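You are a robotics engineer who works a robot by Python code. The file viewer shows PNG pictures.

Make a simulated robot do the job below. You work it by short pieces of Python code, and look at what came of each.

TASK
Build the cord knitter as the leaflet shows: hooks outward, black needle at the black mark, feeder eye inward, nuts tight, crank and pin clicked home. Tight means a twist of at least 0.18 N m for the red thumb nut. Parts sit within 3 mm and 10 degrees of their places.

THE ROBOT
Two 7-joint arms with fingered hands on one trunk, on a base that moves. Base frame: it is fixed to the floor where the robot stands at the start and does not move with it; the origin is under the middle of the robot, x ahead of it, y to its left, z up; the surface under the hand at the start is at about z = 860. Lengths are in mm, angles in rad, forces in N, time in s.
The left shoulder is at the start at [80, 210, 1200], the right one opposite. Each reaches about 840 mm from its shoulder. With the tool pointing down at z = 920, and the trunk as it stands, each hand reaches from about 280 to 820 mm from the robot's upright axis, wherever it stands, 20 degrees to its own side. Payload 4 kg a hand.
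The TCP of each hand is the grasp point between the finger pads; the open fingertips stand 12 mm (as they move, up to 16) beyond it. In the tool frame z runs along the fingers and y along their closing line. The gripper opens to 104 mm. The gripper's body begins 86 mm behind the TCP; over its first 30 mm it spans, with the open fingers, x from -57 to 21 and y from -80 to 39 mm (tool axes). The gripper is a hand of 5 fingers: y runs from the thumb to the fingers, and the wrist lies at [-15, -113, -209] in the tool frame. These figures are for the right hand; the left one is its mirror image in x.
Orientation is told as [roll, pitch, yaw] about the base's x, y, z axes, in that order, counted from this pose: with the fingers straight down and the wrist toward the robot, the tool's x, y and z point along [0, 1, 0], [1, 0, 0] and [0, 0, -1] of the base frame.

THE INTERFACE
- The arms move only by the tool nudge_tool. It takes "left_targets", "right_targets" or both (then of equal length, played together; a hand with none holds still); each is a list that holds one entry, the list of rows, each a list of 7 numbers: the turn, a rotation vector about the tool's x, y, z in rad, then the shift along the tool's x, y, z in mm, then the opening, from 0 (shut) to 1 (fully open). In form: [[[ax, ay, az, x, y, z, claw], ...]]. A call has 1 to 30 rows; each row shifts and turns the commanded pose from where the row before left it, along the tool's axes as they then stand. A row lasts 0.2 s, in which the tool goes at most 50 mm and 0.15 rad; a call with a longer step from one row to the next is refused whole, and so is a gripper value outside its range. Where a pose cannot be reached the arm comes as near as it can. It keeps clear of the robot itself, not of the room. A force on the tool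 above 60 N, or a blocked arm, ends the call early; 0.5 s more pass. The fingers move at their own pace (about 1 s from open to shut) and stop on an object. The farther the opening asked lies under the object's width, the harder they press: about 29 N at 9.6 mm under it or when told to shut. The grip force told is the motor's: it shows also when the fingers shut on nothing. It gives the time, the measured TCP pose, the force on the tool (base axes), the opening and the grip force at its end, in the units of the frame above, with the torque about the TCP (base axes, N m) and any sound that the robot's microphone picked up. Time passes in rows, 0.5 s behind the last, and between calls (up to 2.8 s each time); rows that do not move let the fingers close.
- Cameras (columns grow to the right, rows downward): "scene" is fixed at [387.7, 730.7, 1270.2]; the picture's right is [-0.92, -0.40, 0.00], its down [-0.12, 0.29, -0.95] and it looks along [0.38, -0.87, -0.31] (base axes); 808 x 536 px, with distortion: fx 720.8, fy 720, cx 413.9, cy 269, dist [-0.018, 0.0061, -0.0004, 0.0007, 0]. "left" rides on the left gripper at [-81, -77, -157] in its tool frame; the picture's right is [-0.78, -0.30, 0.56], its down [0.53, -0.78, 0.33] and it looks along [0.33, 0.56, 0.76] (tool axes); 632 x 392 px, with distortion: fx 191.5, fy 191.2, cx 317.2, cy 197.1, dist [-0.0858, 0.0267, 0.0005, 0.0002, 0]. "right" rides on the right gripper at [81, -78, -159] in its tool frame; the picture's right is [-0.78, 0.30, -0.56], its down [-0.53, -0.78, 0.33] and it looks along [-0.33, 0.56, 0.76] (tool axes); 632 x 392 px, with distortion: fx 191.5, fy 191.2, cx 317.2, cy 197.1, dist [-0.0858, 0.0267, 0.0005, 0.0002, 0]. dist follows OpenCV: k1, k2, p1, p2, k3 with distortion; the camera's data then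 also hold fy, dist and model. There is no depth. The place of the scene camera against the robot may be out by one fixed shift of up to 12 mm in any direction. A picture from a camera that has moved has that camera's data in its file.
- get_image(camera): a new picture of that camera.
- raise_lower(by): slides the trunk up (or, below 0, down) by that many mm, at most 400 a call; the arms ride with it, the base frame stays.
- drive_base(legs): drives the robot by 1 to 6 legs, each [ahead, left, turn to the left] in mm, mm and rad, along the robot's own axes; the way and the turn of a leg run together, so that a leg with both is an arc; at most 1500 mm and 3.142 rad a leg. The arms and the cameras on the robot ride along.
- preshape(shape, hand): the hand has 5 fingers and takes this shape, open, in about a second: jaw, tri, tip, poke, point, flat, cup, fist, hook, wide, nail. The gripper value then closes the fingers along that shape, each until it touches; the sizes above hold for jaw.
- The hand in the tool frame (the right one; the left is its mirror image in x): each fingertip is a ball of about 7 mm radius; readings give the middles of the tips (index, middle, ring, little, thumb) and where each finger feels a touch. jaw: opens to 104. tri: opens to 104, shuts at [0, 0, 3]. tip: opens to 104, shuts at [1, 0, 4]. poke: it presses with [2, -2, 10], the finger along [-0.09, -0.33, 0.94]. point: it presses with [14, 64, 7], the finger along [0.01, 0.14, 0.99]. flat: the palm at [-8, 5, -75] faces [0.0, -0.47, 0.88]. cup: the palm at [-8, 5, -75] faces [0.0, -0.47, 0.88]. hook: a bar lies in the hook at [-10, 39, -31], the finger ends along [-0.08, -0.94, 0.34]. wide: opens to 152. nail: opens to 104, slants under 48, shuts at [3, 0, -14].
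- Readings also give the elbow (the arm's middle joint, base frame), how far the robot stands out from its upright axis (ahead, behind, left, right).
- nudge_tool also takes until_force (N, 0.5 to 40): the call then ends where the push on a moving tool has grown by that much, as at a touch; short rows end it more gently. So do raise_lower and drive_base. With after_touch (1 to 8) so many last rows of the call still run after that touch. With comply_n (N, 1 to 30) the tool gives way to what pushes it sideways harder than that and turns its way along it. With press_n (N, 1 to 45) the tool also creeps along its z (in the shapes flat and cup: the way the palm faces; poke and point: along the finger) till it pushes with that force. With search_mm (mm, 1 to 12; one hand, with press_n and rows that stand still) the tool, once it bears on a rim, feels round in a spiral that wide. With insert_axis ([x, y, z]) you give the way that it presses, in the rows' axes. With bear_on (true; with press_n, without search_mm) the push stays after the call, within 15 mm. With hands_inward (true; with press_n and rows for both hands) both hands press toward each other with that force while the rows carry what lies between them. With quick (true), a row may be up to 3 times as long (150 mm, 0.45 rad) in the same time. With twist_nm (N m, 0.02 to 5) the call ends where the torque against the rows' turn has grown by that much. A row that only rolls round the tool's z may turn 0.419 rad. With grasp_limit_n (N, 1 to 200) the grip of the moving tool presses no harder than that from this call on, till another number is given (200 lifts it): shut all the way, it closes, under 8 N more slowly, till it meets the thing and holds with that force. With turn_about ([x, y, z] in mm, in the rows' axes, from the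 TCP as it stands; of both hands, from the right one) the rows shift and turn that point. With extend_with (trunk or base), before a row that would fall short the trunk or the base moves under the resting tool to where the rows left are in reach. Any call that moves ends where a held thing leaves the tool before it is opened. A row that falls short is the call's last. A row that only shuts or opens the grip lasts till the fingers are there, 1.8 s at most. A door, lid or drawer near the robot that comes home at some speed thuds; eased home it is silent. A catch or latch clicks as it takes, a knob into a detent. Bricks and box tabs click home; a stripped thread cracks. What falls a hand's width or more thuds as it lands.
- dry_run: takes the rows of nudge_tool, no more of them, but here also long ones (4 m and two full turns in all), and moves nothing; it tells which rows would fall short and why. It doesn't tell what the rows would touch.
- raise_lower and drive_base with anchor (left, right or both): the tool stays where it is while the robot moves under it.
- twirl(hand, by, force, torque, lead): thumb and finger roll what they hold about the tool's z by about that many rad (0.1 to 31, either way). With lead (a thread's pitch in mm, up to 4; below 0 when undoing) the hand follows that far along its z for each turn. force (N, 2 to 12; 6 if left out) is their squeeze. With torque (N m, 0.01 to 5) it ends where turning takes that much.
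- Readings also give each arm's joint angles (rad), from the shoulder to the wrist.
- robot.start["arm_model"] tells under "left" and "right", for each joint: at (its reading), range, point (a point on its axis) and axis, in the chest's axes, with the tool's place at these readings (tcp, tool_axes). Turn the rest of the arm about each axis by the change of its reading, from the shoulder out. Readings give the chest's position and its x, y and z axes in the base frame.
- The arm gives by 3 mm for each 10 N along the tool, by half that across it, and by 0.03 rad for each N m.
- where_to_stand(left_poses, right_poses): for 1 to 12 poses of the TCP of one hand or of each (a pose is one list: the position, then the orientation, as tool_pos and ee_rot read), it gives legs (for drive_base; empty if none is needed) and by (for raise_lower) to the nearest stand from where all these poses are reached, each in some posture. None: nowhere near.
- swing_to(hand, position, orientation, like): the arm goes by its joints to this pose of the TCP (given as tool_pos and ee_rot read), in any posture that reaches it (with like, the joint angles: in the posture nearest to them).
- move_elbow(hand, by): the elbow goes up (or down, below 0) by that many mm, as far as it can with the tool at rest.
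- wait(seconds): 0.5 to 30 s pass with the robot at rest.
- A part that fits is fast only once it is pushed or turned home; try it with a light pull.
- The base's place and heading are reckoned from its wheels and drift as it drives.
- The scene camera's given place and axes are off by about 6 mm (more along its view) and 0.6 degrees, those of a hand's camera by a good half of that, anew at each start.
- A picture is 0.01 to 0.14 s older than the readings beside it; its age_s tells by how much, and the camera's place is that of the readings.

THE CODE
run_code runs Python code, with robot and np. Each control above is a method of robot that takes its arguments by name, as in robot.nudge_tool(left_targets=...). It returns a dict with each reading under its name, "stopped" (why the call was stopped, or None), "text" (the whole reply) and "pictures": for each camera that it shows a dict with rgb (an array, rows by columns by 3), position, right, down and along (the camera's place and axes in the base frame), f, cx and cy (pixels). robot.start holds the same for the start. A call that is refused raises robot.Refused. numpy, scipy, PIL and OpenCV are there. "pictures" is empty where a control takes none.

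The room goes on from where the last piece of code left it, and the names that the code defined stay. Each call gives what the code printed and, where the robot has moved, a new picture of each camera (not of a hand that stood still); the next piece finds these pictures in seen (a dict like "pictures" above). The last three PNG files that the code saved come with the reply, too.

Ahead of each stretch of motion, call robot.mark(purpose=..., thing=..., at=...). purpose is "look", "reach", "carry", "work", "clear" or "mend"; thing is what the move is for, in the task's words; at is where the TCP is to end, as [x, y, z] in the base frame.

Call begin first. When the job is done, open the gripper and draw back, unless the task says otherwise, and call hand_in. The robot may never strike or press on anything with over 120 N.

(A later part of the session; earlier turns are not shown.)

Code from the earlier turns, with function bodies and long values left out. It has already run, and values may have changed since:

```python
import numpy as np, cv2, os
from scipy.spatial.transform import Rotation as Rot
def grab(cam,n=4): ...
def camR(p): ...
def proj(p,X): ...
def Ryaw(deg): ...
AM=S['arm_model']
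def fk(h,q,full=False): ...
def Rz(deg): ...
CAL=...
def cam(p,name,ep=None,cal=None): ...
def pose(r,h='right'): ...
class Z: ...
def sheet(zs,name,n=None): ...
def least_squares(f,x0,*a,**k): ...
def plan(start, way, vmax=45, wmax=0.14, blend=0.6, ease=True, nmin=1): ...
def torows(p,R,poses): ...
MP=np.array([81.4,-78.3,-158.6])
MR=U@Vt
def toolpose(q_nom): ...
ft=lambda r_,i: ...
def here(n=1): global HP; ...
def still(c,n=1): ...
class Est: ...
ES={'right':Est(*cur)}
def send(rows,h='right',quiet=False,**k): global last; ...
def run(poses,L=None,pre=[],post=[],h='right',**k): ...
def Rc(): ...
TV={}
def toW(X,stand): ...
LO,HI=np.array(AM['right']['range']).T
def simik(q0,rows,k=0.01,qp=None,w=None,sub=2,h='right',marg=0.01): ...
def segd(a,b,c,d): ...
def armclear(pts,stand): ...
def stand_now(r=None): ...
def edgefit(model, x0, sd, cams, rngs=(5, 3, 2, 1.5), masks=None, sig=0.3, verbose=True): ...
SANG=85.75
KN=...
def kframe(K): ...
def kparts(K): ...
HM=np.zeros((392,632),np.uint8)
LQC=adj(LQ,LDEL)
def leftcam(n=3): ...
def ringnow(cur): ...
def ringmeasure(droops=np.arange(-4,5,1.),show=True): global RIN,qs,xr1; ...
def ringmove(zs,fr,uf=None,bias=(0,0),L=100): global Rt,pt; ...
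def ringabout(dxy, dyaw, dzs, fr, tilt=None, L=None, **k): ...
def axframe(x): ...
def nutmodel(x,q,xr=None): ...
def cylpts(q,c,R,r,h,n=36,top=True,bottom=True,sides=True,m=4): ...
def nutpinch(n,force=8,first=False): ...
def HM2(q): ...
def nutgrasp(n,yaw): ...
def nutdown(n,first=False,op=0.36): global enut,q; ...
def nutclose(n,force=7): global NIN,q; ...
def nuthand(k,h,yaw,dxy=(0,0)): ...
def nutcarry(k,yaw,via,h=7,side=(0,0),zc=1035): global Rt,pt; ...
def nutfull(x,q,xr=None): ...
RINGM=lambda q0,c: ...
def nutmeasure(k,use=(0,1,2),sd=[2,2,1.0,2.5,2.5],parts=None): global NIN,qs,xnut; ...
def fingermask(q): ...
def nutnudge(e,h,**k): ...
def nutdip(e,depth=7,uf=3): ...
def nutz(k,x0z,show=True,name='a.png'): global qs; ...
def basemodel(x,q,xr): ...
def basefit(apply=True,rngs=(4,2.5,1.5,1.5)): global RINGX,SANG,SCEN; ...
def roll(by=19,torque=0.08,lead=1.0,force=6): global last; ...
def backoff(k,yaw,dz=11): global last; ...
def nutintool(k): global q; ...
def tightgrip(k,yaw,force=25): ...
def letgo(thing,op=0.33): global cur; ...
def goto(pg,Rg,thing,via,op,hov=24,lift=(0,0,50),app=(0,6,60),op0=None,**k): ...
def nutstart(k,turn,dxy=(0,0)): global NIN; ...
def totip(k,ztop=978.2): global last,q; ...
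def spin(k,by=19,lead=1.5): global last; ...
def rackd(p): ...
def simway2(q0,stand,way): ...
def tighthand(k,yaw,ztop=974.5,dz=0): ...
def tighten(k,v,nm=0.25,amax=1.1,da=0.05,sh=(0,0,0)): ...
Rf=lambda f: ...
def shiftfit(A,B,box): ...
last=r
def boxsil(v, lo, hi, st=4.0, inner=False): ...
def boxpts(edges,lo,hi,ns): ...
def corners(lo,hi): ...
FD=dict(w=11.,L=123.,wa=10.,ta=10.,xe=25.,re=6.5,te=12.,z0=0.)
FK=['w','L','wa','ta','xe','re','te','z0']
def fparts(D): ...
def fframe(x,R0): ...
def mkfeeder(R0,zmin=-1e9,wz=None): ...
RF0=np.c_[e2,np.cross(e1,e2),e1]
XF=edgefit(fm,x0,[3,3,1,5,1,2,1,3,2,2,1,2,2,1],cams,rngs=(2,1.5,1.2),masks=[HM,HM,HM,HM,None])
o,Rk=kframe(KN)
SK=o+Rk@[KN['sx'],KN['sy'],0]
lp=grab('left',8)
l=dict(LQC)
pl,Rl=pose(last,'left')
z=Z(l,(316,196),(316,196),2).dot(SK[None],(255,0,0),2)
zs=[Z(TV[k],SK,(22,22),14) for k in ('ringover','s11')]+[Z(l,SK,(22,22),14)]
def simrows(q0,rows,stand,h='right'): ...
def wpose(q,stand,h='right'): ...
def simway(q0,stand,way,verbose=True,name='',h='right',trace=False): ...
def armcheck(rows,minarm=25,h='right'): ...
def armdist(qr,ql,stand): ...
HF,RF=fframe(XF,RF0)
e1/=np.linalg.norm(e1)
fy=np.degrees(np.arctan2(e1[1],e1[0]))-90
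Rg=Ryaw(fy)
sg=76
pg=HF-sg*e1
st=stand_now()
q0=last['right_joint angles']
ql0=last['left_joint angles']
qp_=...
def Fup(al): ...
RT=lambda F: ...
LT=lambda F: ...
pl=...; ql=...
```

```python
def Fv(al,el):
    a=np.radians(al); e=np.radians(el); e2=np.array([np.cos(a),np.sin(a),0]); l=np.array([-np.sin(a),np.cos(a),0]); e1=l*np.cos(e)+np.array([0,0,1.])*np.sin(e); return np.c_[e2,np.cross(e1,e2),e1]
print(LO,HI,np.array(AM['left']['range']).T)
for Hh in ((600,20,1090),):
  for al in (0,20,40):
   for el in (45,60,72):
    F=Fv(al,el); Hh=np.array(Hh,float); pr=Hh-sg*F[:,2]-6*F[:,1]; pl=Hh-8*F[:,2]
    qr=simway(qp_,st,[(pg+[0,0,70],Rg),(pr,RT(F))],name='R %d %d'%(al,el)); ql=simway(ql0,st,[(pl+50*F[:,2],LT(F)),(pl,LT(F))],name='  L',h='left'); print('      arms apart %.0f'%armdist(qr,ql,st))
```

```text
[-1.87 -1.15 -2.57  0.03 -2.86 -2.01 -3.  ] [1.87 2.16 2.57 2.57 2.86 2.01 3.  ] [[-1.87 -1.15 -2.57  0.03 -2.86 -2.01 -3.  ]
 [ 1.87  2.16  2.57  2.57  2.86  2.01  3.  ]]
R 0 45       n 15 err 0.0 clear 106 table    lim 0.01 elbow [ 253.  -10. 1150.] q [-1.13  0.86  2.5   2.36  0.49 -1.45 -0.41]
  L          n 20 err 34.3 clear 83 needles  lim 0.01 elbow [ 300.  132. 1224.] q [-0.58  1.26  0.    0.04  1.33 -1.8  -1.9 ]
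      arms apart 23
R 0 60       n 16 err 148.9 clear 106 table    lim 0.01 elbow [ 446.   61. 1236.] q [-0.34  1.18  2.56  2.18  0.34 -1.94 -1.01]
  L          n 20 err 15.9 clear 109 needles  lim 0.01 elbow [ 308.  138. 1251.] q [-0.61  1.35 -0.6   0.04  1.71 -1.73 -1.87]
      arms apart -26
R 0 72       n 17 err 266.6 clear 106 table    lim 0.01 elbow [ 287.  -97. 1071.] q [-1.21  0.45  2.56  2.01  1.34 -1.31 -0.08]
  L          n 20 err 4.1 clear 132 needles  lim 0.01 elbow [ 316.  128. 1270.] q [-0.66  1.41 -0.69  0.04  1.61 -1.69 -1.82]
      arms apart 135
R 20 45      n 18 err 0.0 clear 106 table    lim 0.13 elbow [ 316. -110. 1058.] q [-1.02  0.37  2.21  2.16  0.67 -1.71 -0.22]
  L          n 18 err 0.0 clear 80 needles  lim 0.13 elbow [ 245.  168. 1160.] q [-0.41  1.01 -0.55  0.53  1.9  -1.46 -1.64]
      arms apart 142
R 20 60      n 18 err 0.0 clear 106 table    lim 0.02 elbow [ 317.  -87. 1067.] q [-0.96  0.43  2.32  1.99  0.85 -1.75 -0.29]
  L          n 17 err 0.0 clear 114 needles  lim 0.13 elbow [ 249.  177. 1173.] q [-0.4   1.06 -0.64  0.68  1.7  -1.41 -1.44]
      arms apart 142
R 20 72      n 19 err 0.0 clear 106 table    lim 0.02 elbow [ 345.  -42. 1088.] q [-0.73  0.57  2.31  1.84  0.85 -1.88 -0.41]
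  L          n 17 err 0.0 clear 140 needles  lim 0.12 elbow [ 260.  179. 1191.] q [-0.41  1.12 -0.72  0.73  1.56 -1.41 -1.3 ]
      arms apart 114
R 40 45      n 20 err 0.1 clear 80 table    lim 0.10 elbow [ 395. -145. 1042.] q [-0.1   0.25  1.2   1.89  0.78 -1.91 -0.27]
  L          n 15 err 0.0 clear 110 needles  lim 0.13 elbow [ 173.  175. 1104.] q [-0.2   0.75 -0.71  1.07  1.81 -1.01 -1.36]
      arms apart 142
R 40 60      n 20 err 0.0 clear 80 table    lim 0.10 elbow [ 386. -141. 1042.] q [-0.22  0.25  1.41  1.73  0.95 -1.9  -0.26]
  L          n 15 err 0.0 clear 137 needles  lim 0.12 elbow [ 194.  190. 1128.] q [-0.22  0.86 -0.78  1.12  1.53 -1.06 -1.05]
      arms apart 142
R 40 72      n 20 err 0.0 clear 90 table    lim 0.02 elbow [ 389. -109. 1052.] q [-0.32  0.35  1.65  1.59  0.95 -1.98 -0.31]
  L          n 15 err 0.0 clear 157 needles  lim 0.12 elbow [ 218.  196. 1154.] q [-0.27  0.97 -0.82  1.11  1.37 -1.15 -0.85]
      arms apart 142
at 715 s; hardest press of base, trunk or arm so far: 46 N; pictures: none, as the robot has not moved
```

```python
def simq(q0,way,h):
    p,R=wpose(q0,st,h); poses=plan((p,R,0),[(np.array(a,float),b,0) for a,b in way],vmax=40,wmax=0.14,blend=0,ease=False); o=simrows(q0,torows(p,R,poses),st,h); lo,hi=np.array(AM[h]['range']).T
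    o['lend']=np.minimum(o['q']-lo,hi-o['q']).min(); o['n']=len(poses); return o
res=[]
for Hh in ((650,-20,1020),(620,-20,1020),(620,20,1040),(650,20,1040),(590,-20,1020)):
  for al in (15,30,45):
   for el in (35,50):
    F=Fv(al,el); Hh=np.array(Hh,float); pr=Hh-sg*F[:,2]-6*F[:,1]; pl=Hh-8*F[:,2]
    a=simq(qp_,[(pg+[0,0,70],Rg),(pr,RT(F))],'right'); b=simq(ql0,[(pl+50*F[:,2],LT(F)),(pl,LT(F))],'left')
    print(Hh,al,el,'R n%d e%.0f c%.0f lim %.2f/%.2f'%(a['n'],a['err'],a['clear'],a['lim'],a['lend']),a['q'].round(1),'| L n%d e%.0f c%.0f %.2f/%.2f'%(b['n'],b['err'],b['clear'],b['lim'],b['lend']),b['q'].round(1),'%.0f'%armdist(a['q'],b['q'],st))
```

```text
[ 650.  -20. 1020.] 15 35 R n17 e0 c106 lim 0.15/0.28 [-1.1  0.2  2.3  2.   0.6 -1.5 -0.3] | L n19 e75 c11 0.01/0.01 [-0.7  1.1  0.5  0.   1.1 -1.5 -2. ] 127
[ 650.  -20. 1020.] 15 50 R n17 e0 c106 lim 0.05/0.22 [-1.   0.3  2.3  1.8  0.8 -1.5 -0.4] | L n18 e29 c34 0.01/0.01 [-0.7  1.2 -0.5  0.   1.9 -1.4 -1.9] 138
[ 650.  -20. 1020.] 30 35 R n19 e0 c106 lim 0.29/0.53 [-1.  -0.2  1.9  1.8  0.9 -1.5 -0.2] | L n17 e6 c6 0.01/0.01 [-0.6  1.  -0.5  0.   2.2 -1.4 -2.1] 142
[ 650.  -20. 1020.] 30 50 R n19 e0 c106 lim 0.23/0.55 [-0.9 -0.2  1.9  1.6  1.2 -1.5 -0.3] | L n16 e0 c35 0.14/0.31 [-0.6  1.  -0.6  0.3  2.  -1.2 -1.8] 142
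[ 650.  -20. 1020.] 45 35 R n20 e0 c79 lim 0.38/0.62 [-1.2 -0.5  1.9  1.6  1.2 -1.4 -0.3] | L n15 e0 c41 0.15/0.58 [-0.5  0.8 -0.7  0.6  2.3 -0.9 -1.9] 142
[ 650.  -20. 1020.] 45 50 R n21 e0 c79 lim 0.31/0.62 [-1.3 -0.5  1.9  1.4  1.5 -1.4 -0.3] | L n15 e0 c63 0.14/0.78 [-0.4  0.8 -0.8  0.8  1.9 -0.8 -1.5] 142
[ 620.  -20. 1020.] 15 35 R n17 e0 c106 lim 0.02/0.09 [-1.2  0.4  2.5  2.1  0.6 -1.5 -0.4] | L n19 e28 c11 0.01/0.01 [-0.6  1.1 -0.5  0.   2.1 -1.6 -2. ] 127
[ 620.  -20. 1020.] 15 50 R n17 e0 c106 lim 0.02/0.16 [-0.9  0.4  2.4  1.9  0.8 -1.7 -0.5] | L n18 e8 c29 0.01/0.01 [-0.6  1.2 -0.6  0.   1.9 -1.5 -1.9] 109
[ 620.  -20. 1020.] 30 35 R n19 e0 c106 lim 0.17/0.37 [-1.   0.1  2.1  1.9  0.8 -1.6 -0.4] | L n17 e0 c24 0.14/0.34 [-0.5  0.9 -0.6  0.4  2.2 -1.3 -2. ] 142
[ 620.  -20. 1020.] 30 50 R n19 e0 c106 lim 0.12/0.35 [-0.9  0.1  2.1  1.7  1.  -1.7 -0.4] | L n16 e0 c51 0.13/0.60 [-0.4  0.9 -0.7  0.6  1.9 -1.1 -1.6] 142
[ 620.  -20. 1020.] 45 35 R n20 e0 c86 lim 0.30/0.51 [-1.1 -0.3  1.9  1.7  1.1 -1.5 -0.3] | L n15 e0 c63 0.14/0.63 [-0.3  0.7 -0.8  0.8  2.2 -0.9 -1.9] 142
[ 620.  -20. 1020.] 45 50 R n21 e0 c88 lim 0.26/0.53 [-1.1 -0.4  1.9  1.5  1.4 -1.5 -0.3] | L n15 e0 c81 0.13/0.95 [-0.3  0.7 -0.9  1.   1.8 -0.8 -1.4] 142
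[ 620.   20. 1040.] 15 35 R n17 e0 c106 lim 0.11/0.23 [-1.2  0.4  2.3  2.1  0.5 -1.5 -0.2] | L n19 e30 c27 0.01/0.01 [-0.5  1.1 -0.5  0.   2.  -1.6 -2. ] 133
[ 620.   20. 1040.] 15 50 R n17 e0 c106 lim 0.02/0.16 [-1.1  0.4  2.4  2.   0.7 -1.5 -0.4] | L n18 e12 c42 0.01/0.01 [-0.6  1.2 -0.6  0.   1.9 -1.5 -1.9] 132
[ 620.   20. 1040.] 30 35 R n19 e0 c106 lim 0.24/0.44 [-1.   0.1  1.9  2.   0.7 -1.6 -0.2] | L n17 e0 c24 0.14/0.32 [-0.5  0.9 -0.5  0.4  2.1 -1.4 -1.9] 142
[ 620.   20. 1040.] 30 50 R n19 e0 c106 lim 0.16/0.41 [-0.9  0.1  2.   1.8  0.9 -1.6 -0.3] | L n16 e0 c53 0.14/0.57 [-0.4  0.9 -0.6  0.6  1.9 -1.2 -1.6] 142
[ 620.   20. 1040.] 45 35 R n20 e0 c80 lim 0.32/0.63 [-1.2 -0.4  1.9  1.8  1.1 -1.4 -0.1] | L n15 e0 c57 0.15/0.70 [-0.3  0.7 -0.7  0.8  2.2 -1.  -1.8] 142
[ 620.   20. 1040.] 45 50 R n21 e0 c82 lim 0.26/0.64 [-1.2 -0.4  1.8  1.6  1.4 -1.4 -0.2] | L n15 e0 c78 0.14/0.94 [-0.2  0.8 -0.8  1.   1.8 -0.9 -1.4] 142
[ 650.   20. 1040.] 15 35 R n17 e0 c106 lim 0.24/0.43 [-1.1  0.3  2.1  2.1  0.5 -1.5 -0.2] | L n19 e60 c30 0.01/0.01 [-0.6  1.1  0.6  0.   1.  -1.6 -2. ] 125
[ 650.   20. 1040.] 15 50 R n17 e0 c106 lim 0.11/0.30 [-1.1  0.3  2.3  1.9  0.8 -1.5 -0.3] | L n18 e32 c47 0.01/0.01 [-0.6  1.2 -0.5  0.   1.9 -1.5 -1.9] 135
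[ 650.   20. 1040.] 30 35 R n19 e0 c83 lim 0.32/0.68 [-1.  -0.3  1.8  1.9  0.9 -1.3  0. ] | L n17 e8 c12 0.01/0.01 [-0.6  1.1 -0.5  0.   2.2 -1.4 -2. ] 142
[ 650.   20. 1040.] 30 50 R n19 e0 c106 lim 0.27/0.72 [-0.9 -0.3  1.7  1.7  1.2 -1.3 -0.1] | L n16 e0 c38 0.14/0.27 [-0.5  1.1 -0.6  0.3  1.9 -1.3 -1.8] 142
[ 650.   20. 1040.] 45 35 R n20 e1 c79 lim 0.35/0.52 [-1.3 -0.5  1.9  1.7  1.2 -1.3 -0.1] | L n15 e0 c34 0.15/0.60 [-0.4  0.8 -0.6  0.6  2.2 -1.  -1.9] 142
[ 650.   20. 1040.] 45 50 R n21 e2 c79 lim 0.09/0.09 [ 0.1  0.5  1.1  1.5  0.6 -1.9 -0.6] | L n15 e0 c60 0.14/0.77 [-0.3  0.8 -0.7  0.8  1.8 -0.9 -1.5] 97
[ 590.  -20. 1020.] 15 35 R n17 e0 c106 lim 0.01/0.09 [-1.   0.6  2.5  2.2  0.5 -1.6 -0.6] | L n19 e8 c12 0.01/0.01 [-0.6  1.1 -0.5  0.   2.1 -1.6 -2.1] 63
[ 590.  -20. 1020.] 15 50 R n17 e0 c106 lim 0.01/0.13 [-0.7  0.6  2.4  2.   0.6 -1.8 -0.8] | L n18 e0 c38 0.13/0.33 [-0.5  1.  -0.6  0.4  1.9 -1.5 -1.8] 57
[ 590.  -20. 1020.] 30 35 R n19 e0 c106 lim 0.05/0.23 [-1.1  0.2  2.3  2.   0.7 -1.7 -0.5] | L n17 e0 c48 0.14/0.60 [-0.4  0.8 -0.7  0.6  2.2 -1.2 -1.9] 142
[ 590.  -20. 1020.] 30 50 R n19 e0 c106 lim 0.02/0.24 [-1.   0.2  2.3  1.8  0.9 -1.8 -0.5] | L n16 e0 c70 0.13/0.81 [-0.3  0.8 -0.7  0.8  1.9 -1.1 -1.6] 142
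[ 590.  -20. 1020.] 45 35 R n20 e0 c106 lim 0.19/0.35 [-1.  -0.1  2.   1.8  1.  -1.7 -0.4] | L n15 e0 c87 0.14/0.69 [-0.2  0.6 -0.8  1.   2.2 -0.9 -1.8] 142
[ 590.  -20. 1020.] 45 50 R n21 e0 c106 lim 0.19/0.38 [-0.9 -0.2  1.9  1.6  1.2 -1.6 -0.4] | L n15 e0 c102 0.13/1.10 [-0.2  0.6 -0.9  1.1  1.7 -0.8 -1.3] 142
at 715 s; hardest press of base, trunk or arm so far: 46 N; pictures: none, as the robot has not moved
```

```python
sg=76; Rg=Ryaw(fy); pg=HF-sg*e1; pg[2]=879.5
r=goto(pg,Rg,'purple feeder',via=[(577,50,1003,0.2)],op=0.26,hov=22,lift=(-1,-3,36),app=(-2,12,55))
here(4); q=cam(HP,'right'); cur=toolpose(HP); TV['fh']=q
fm=mkfeeder(RF); x=edgefit(fm,np.r_[HF,0,0,0],[3,3,0.7,0.3,0.3,1],[q],rngs=(3,2,1.5,1.2),masks=[HM|HM2(q)]); print('feeder seen - known',x[:3]-HF,cur[0]-pg)
z=Z(q,HF-40*e1,(80,80),6).dot(fm(x,q)[0],(0,255,0),1)
for i in (0,1,4): z.ball(cur[0]+cur[1]@ft(last,i),7,(0,0,255))
sheet([z,Z(cam(grab('scene',3),'scene'),pg,(60,60),8)],'a.png')
```

```text
15 rows; leaflet clearance 161; every row is in reach
arm: err 0.0 clear 92 (needles) lim 0.11 elbow [ 389.  -80. 1065.] q [-0.39  0.44  1.85  1.82 -1.   -1.38  1.1 ]
t 718.8 stop None pos [ 616.1 -372.1  904.3] rpy [  0.11  -0.06 -98.38] F [0.3, -0.1, -0.1] M [-0.01, 0.02, 0.03] w 27.7 g 0.1 elbow [403.4, -47.9, 1080.0] q [-0.354, 0.562, 1.946, 1.855, -1.063, -1.265, 1.04] tips [9.2, 21.1, 4.3] [-0.1, -21.5, 3.3] {"right joints allow a turn about the tool's z of": [2.793, -5.236], 'hardest press of base, trunk or arm so far': '46 N', 'stops so far': 1}
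fit [ 695.54 -379.72  873.61   -0.08   -0.03   -0.01] bloom [0.17] med res [(0.12, 58)]
feeder seen - known [ 0.89 -1.02 -0.1 ] [-2.25 -4.82 23.23]
at 719 s; hardest press of base, trunk or arm so far: 46 N; pictures: scene, right, a.png
```

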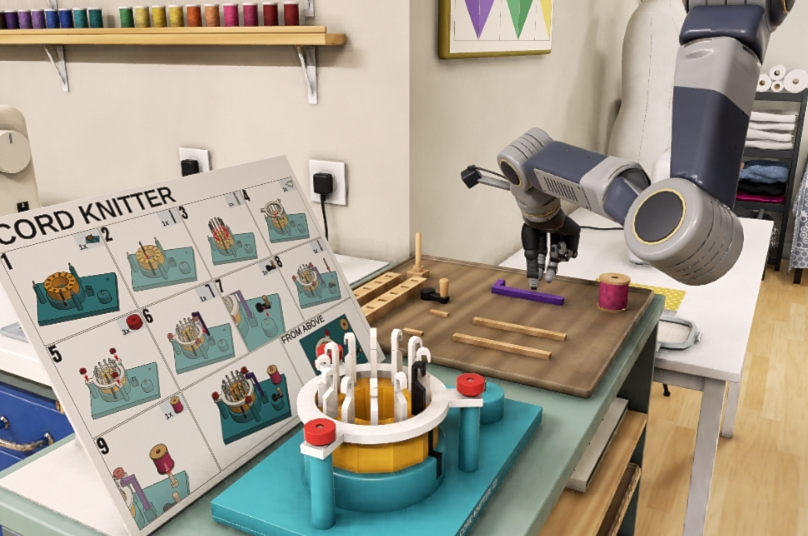

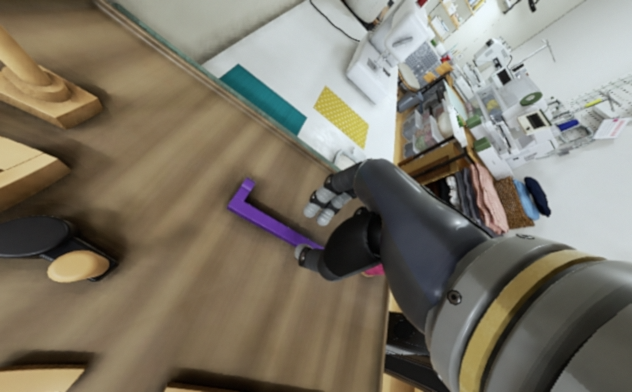

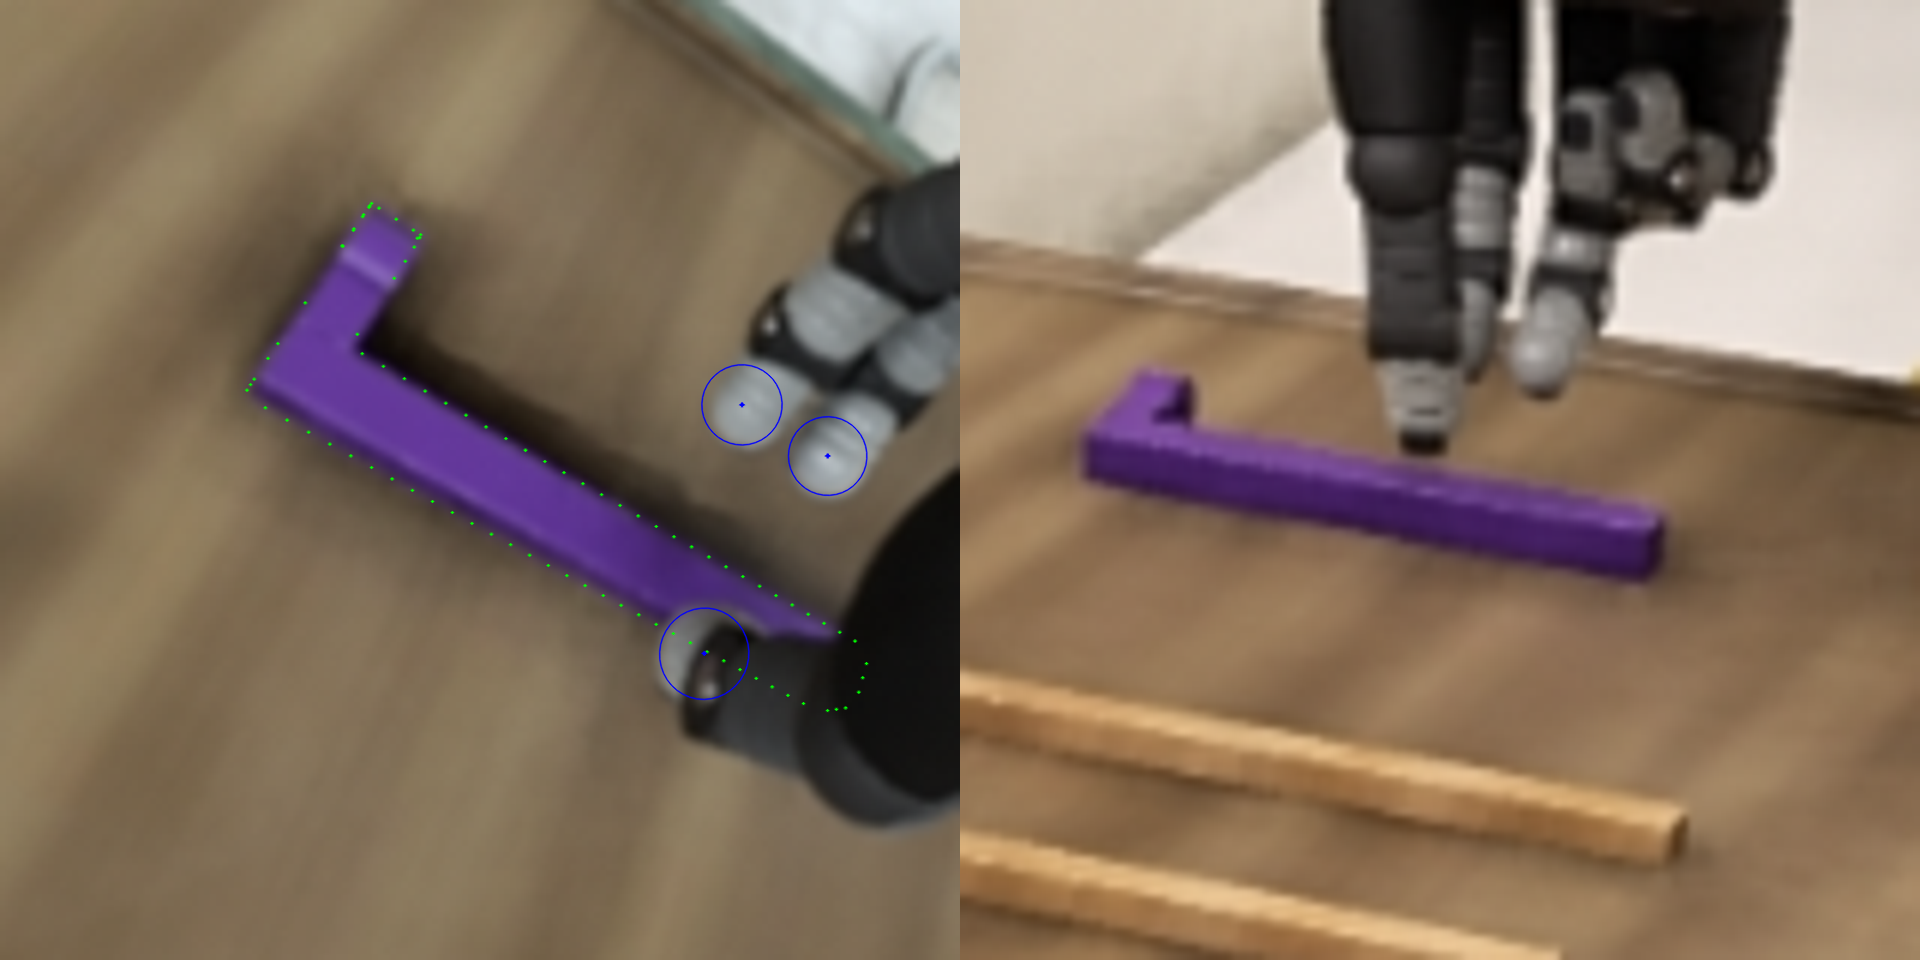

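```python
pgs=pg+np.r_[x[:2]-HF[:2],0]
p=cur[0]*0.5+pose(last)[0]*0.5; p[:2]=cur[0][:2]; ES['right']=Est(p,Rc()); ES['right'].L=0; R=Rc(); d=pgs-p; print(d)
rv=Rot.from_matrix(R.T@Rg).as_rotvec(); Rf=lambda f:R@Rot.from_rotvec(f*rv).as_matrix()
r=run([(p+[l*d[0],l*d[1],a*d[2]],Rf(l),0.26) for a,l in ((0.12,0.5),(0.32,0.9),(0.55,1),(0.77,1),(0.92,1),(1,1))],L=5,until_force=2)
here(4); q=cam(HP,'right'); cur=toolpose(HP); TV['fd']=q
x=edgefit(fm,np.r_[HF,0,0,0],[3,3,1.5,0.3,0.3,1],[q],rngs=(3,2,1.5,1.2),masks=[HM|HM2(q)]); c,Rf_=fframe(x,RF); print('bar at grip in tool',cur[1].T@(c-sg*Rf_[:,2]-cur[0]),cur[0],r.get('right_touch'))
z=Z(q,HF-40*e1,(80,80),6).dot(fm(x,q)[0],(0,255,0),1)
for i in (0,1,4): z.ball(cur[0]+cur[1]@ft(last,i),7,(0,0,255))
sheet([z,Z(cam(grab('scene',3),'scene'),pg,(40,40),11)],'a.png')
```

```text
[  3.15   3.8  -24.02]
t 721.1 stop None pos [ 618.9 -366.3  877.6] rpy [  0.17  -0.11 -97.92] F [-0.4, -0.4, 0.1] M [0.0, 0.0, -0.01] w 27.7 g 0.0 elbow [398.4, -49.4, 1081.2] q [-0.393, 0.559, 1.995, 1.785, -1.072, -1.206, 1.107] tips [9.2, 21.1, 4.3] [-0.1, -21.5, 3.3] {"right joints allow a turn about the tool's z of": [2.793, -5.236], 'hardest press of base, trunk or arm so far': '46 N', 'stops so far': 1}
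fit [ 695.13 -378.14  873.28   -0.06   -0.09    0.1 ] bloom [-0.08] med res [(0.18, 49)]
bar at grip in tool [-0.01  2.47  6.13] [ 620.18 -365.45  878.99] None
at 721 s; hardest press of base, trunk or arm so far: 46 N; pictures: scene, right, a.png
```

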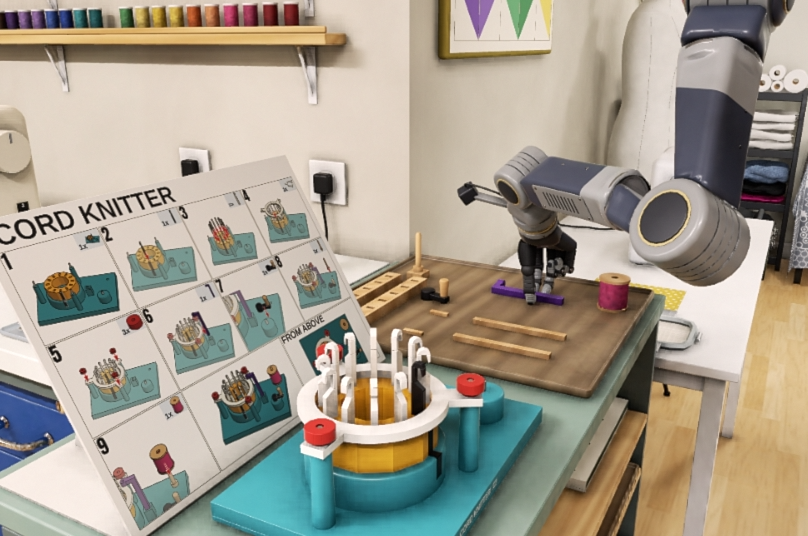

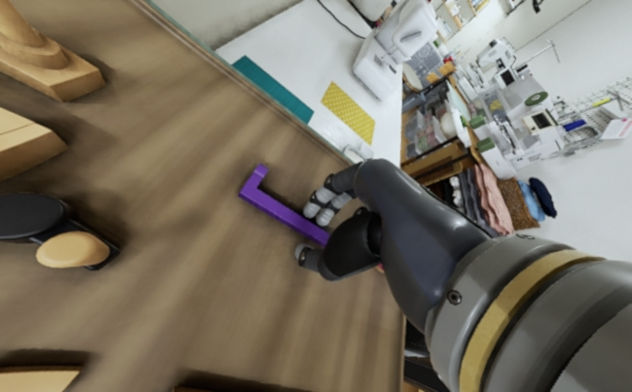

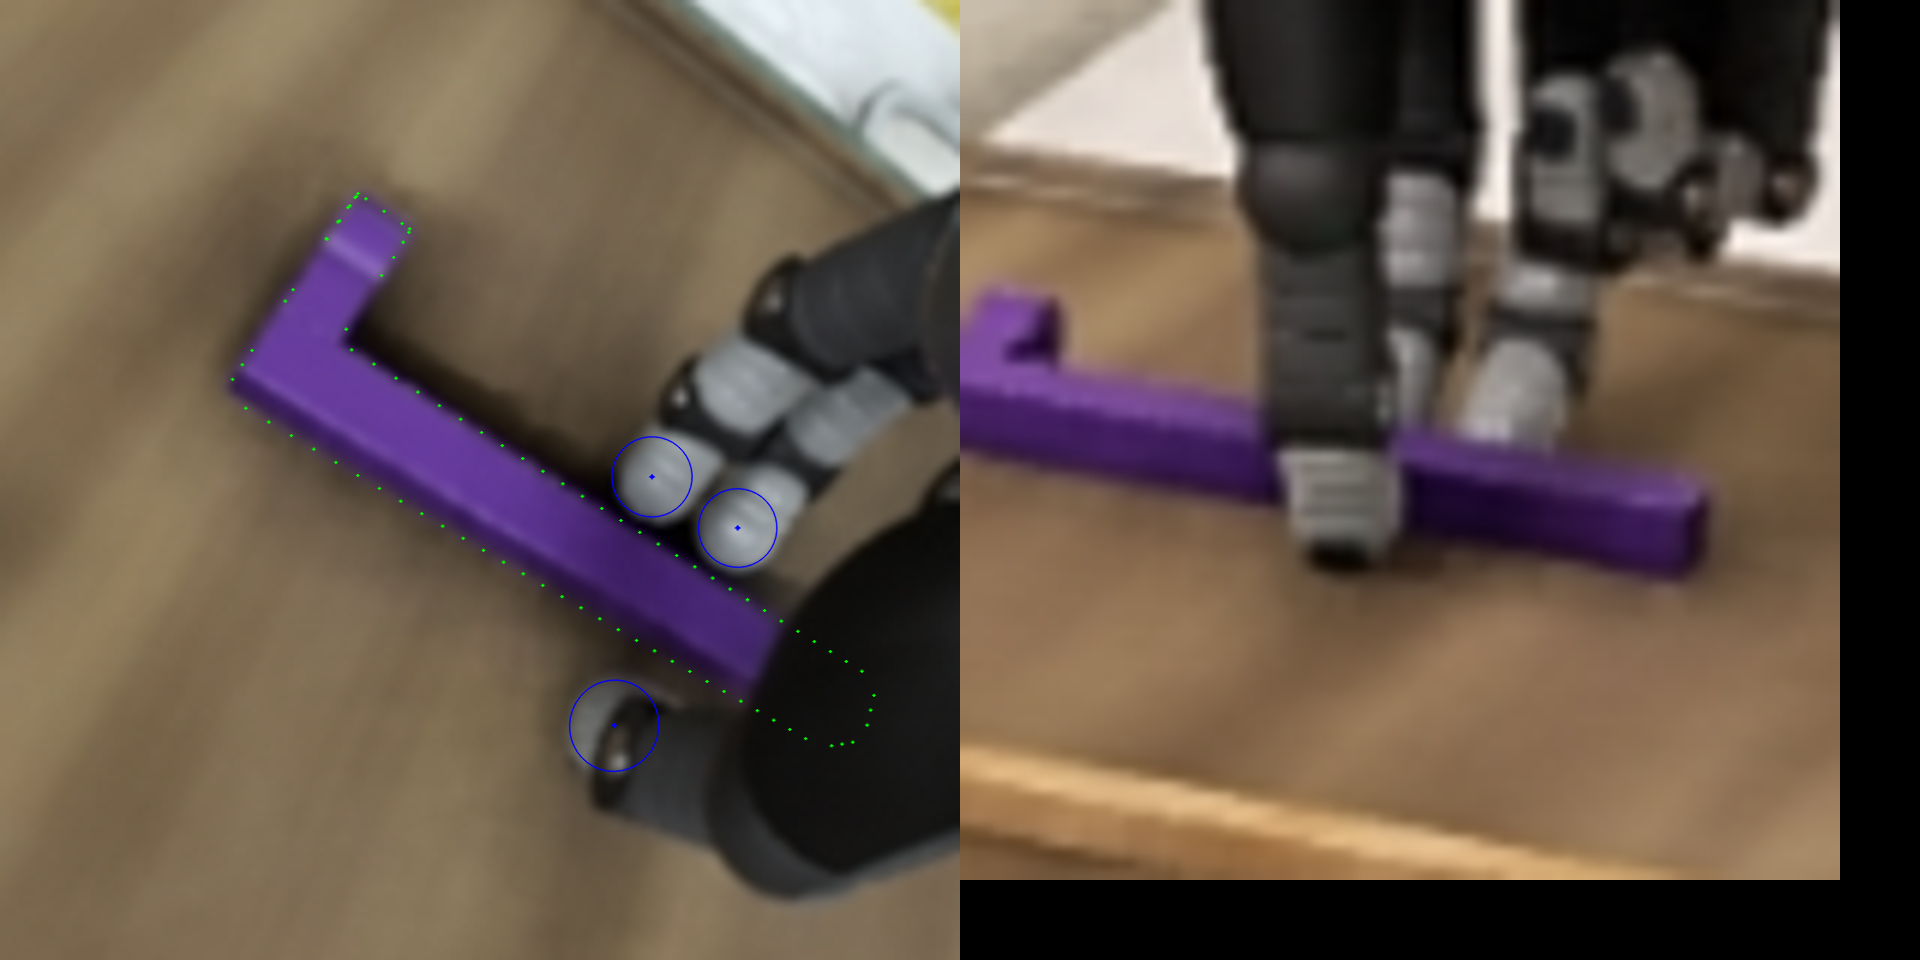

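```python
r=send([[0,0,0,0,2.2,0.7,0.22]]+still(0.0)*2,grasp_limit_n=12); print(r['right_fingertips'],r.get('right_touch'))
here(4); q=cam(HP,'right'); cur=toolpose(HP)
x=edgefit(fm,np.r_[x[:3],0,0,0],[3,3,1.5,3,1,2],[q],rngs=(3,2,1.5,1.2),masks=[HM|HM2(q)]); c,Rf_=fframe(x,RF); print('bar at grip in tool',cur[1].T@(c-sg*Rf_[:,2]-cur[0]),cur[0])
FIN=(cur[1].T@(c-cur[0]),cur[1].T@Rf_); print(FIN)
z=Z(q,HF-40*e1,(80,80),6).dot(fm(x,q)[0],(0,255,0),1)
for i in (0,1,4): z.ball(cur[0]+cur[1]@ft(last,i),7,(0,0,255))
sheet([z,Z(cam(grab('scene',3),'scene'),pg,(40,40),11)],'a.png')
```

```text
t 723.4 stop None pos [ 618.6 -369.2  877.6] rpy [  0.11  -0.17 -97.86] F [-0.5, -0.4, 0.1] M [0.02, 0.0, 0.04] w 12.8 g 11.5 elbow [397.8, -48.7, 1077.0] q [-0.387, 0.552, 1.997, 1.785, -1.063, -1.203, 1.1] tips [9.3, 13.0, 4.2] [-0.3, -8.1, 1.9] {'left_mean force': [-0.19, 0.06, 0.16], 'right_mean force': [-0.12, 0.28, 0.0], 'right_touch': [[9.0, 7.8, 2.7], [-9.2, 8.1, 3.0], None, None, [0.6, -4.0, 1.3]], "right joints allow a turn about the tool's z of": [2.793, -5.236], 'hardest press of base, trunk or arm so far': '46 N', 'stops so far': 1}
[[9.3, 13.0, 4.2], [-8.8, 12.5, 3.1], [-25.2, -6.7, -63.4], [-35.5, -6.6, -68.3], [-0.3, -8.1, 1.9]] [[9.0, 7.8, 2.7], [-9.2, 8.1, 3.0], None, None, [0.6, -4.0, 1.3]]
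fit [ 695.2  -376.52  873.32   -0.45   -0.32   -1.95] bloom [-0.13] med res [(0.07, 18)]
bar at grip in tool [ 0.85 -5.06  6.  ] [ 618.78 -368.47  878.53]
(array([76.8 , -2.51,  5.25]), array([[-0.03,  0.01,  1.  ],
       [ 1.  , -0.01,  0.03],
       [ 0.01,  1.  , -0.01]]))
at 723 s; hardest press of base, trunk or arm so far: 46 N; pictures: scene, right, a.png
```

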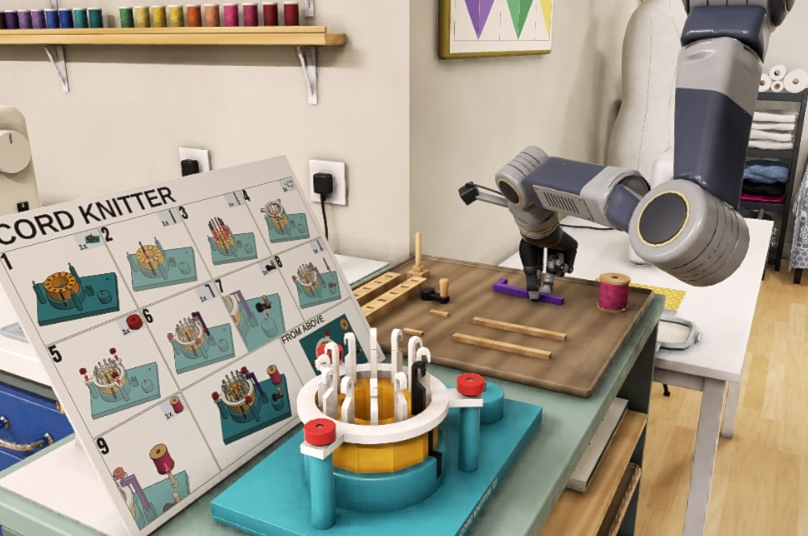

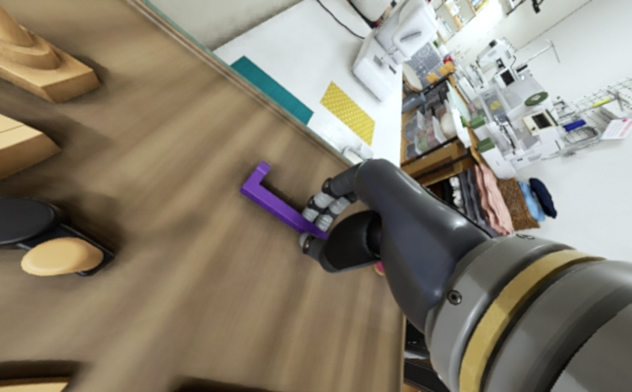

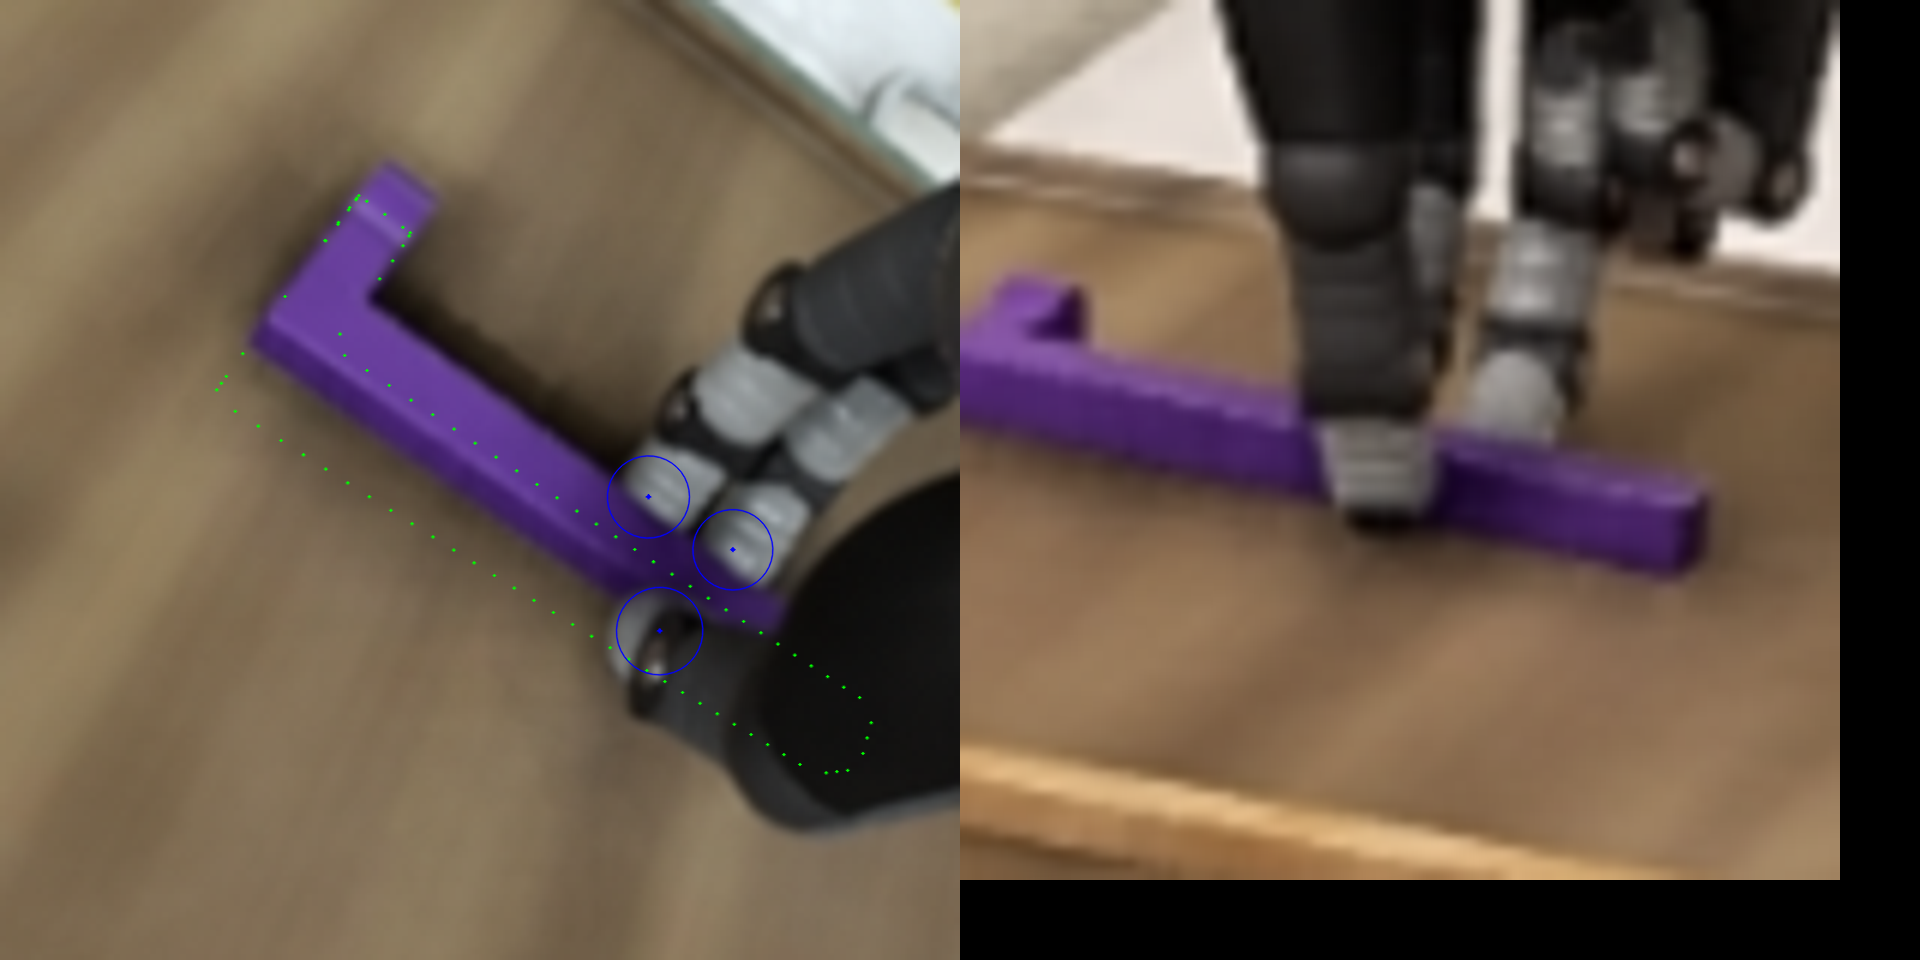

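```python
def purple(q):
    a=q['rgb'].astype(int); return ((a[...,2]-a[...,1]>18)&(a[...,0]-a[...,1]>6)&(a[...,2]>a[...,0]+5)).astype(np.uint8)
def fcoarse(model,x0,cams,masks,sd,n=400,seed=0):
    # random search on the distance to the purple outline
    D=[]
    for q_ in cams:
        m=purple(q_); D.append(np.minimum(np.abs(cv2.distanceTransform(m,cv2.DIST_L2,3)-cv2.distanceTransform(1-m,cv2.DIST_L2,3)),12))
    from scipy.ndimage import map_coordinates
    x=np.array(x0,float); sd=np.array(sd,float)
    for it in range(3):
        xr=x.copy(); ok=[]
        for q_,m in zip(cams,masks):
            u=proj(q_,model(xr,q_,xr)[0]); ui=np.clip(u.round().astype(int),0,[q_['rgb'].shape[1]-1,q_['rgb'].shape[0]-1]); ok.append(np.ones(len(u),bool) if m is None else cv2.dilate(m.astype('u1'),np.ones((5,5),'u1'))[ui[:,1],ui[:,0]]==0)
        def res(y):
            return np.r_[np.concatenate([map_coordinates(d,proj(q_,model(y,q_,xr)[0])[k][:,::-1].T,order=1,mode='nearest') for q_,d,k in zip(cams,D,ok)])*0.5,(y-x0)/sd]
        best=min([x]+[x+np.random.default_rng(seed+it*1000+i).normal(size=6)*sd/(1+it) for i in range(n//(1+it))],key=lambda y:np.sum(res(y)**2))
        x=least_squares(res,best,diff_step=None,x_scale=1.0,max_nfev=15).x
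    return x
s=cam(grab('scene',6),'scene'); ms=[HM|HM2(q),fingermask(s)]
x=fcoarse(fm,np.r_[HF+[0,-4,1],0,0,0],[q,s],ms,[2,4,3,6,3,4]); print(x)
x=edgefit(fm,x,[2,2,2,4,2,2],[q,s],rngs=(2,1.5,1.2),masks=ms); c,Rf_=fframe(x,RF); print('bar at grip in tool',cur[1].T@(c-sg*Rf_[:,2]-cur[0]),cur[0])
FIN=(cur[1].T@(c-cur[0]),cur[1].T@Rf_); print(FIN)
z=Z(q,HF-40*e1,(70,70),6).dot(fm(x,q)[0],(0,255,0),1)
sheet([z,Z(s,HF-55*e1,(46,46),9).dot(fm(x,s)[0],(0,255,0),1)],'a.png')
```

```text
[ 694.34 -385.52  875.3     4.54   -1.26   -3.19]
fit [ 694.25 -385.39  875.27    1.39   -0.88   -3.32] bloom [ 0.02 -0.06] med res [(0.1, 46), (0.18, 68)]
bar at grip in tool [1.21 2.03 4.4 ] [ 618.78 -368.47  878.53]
(array([77.08,  6.41,  3.32]), array([[-0.06,  0.02,  1.  ],
       [ 1.  , -0.05,  0.06],
       [ 0.05,  1.  , -0.01]]))
at 723 s; hardest press of base, trunk or arm so far: 46 N; pictures: a.png
```

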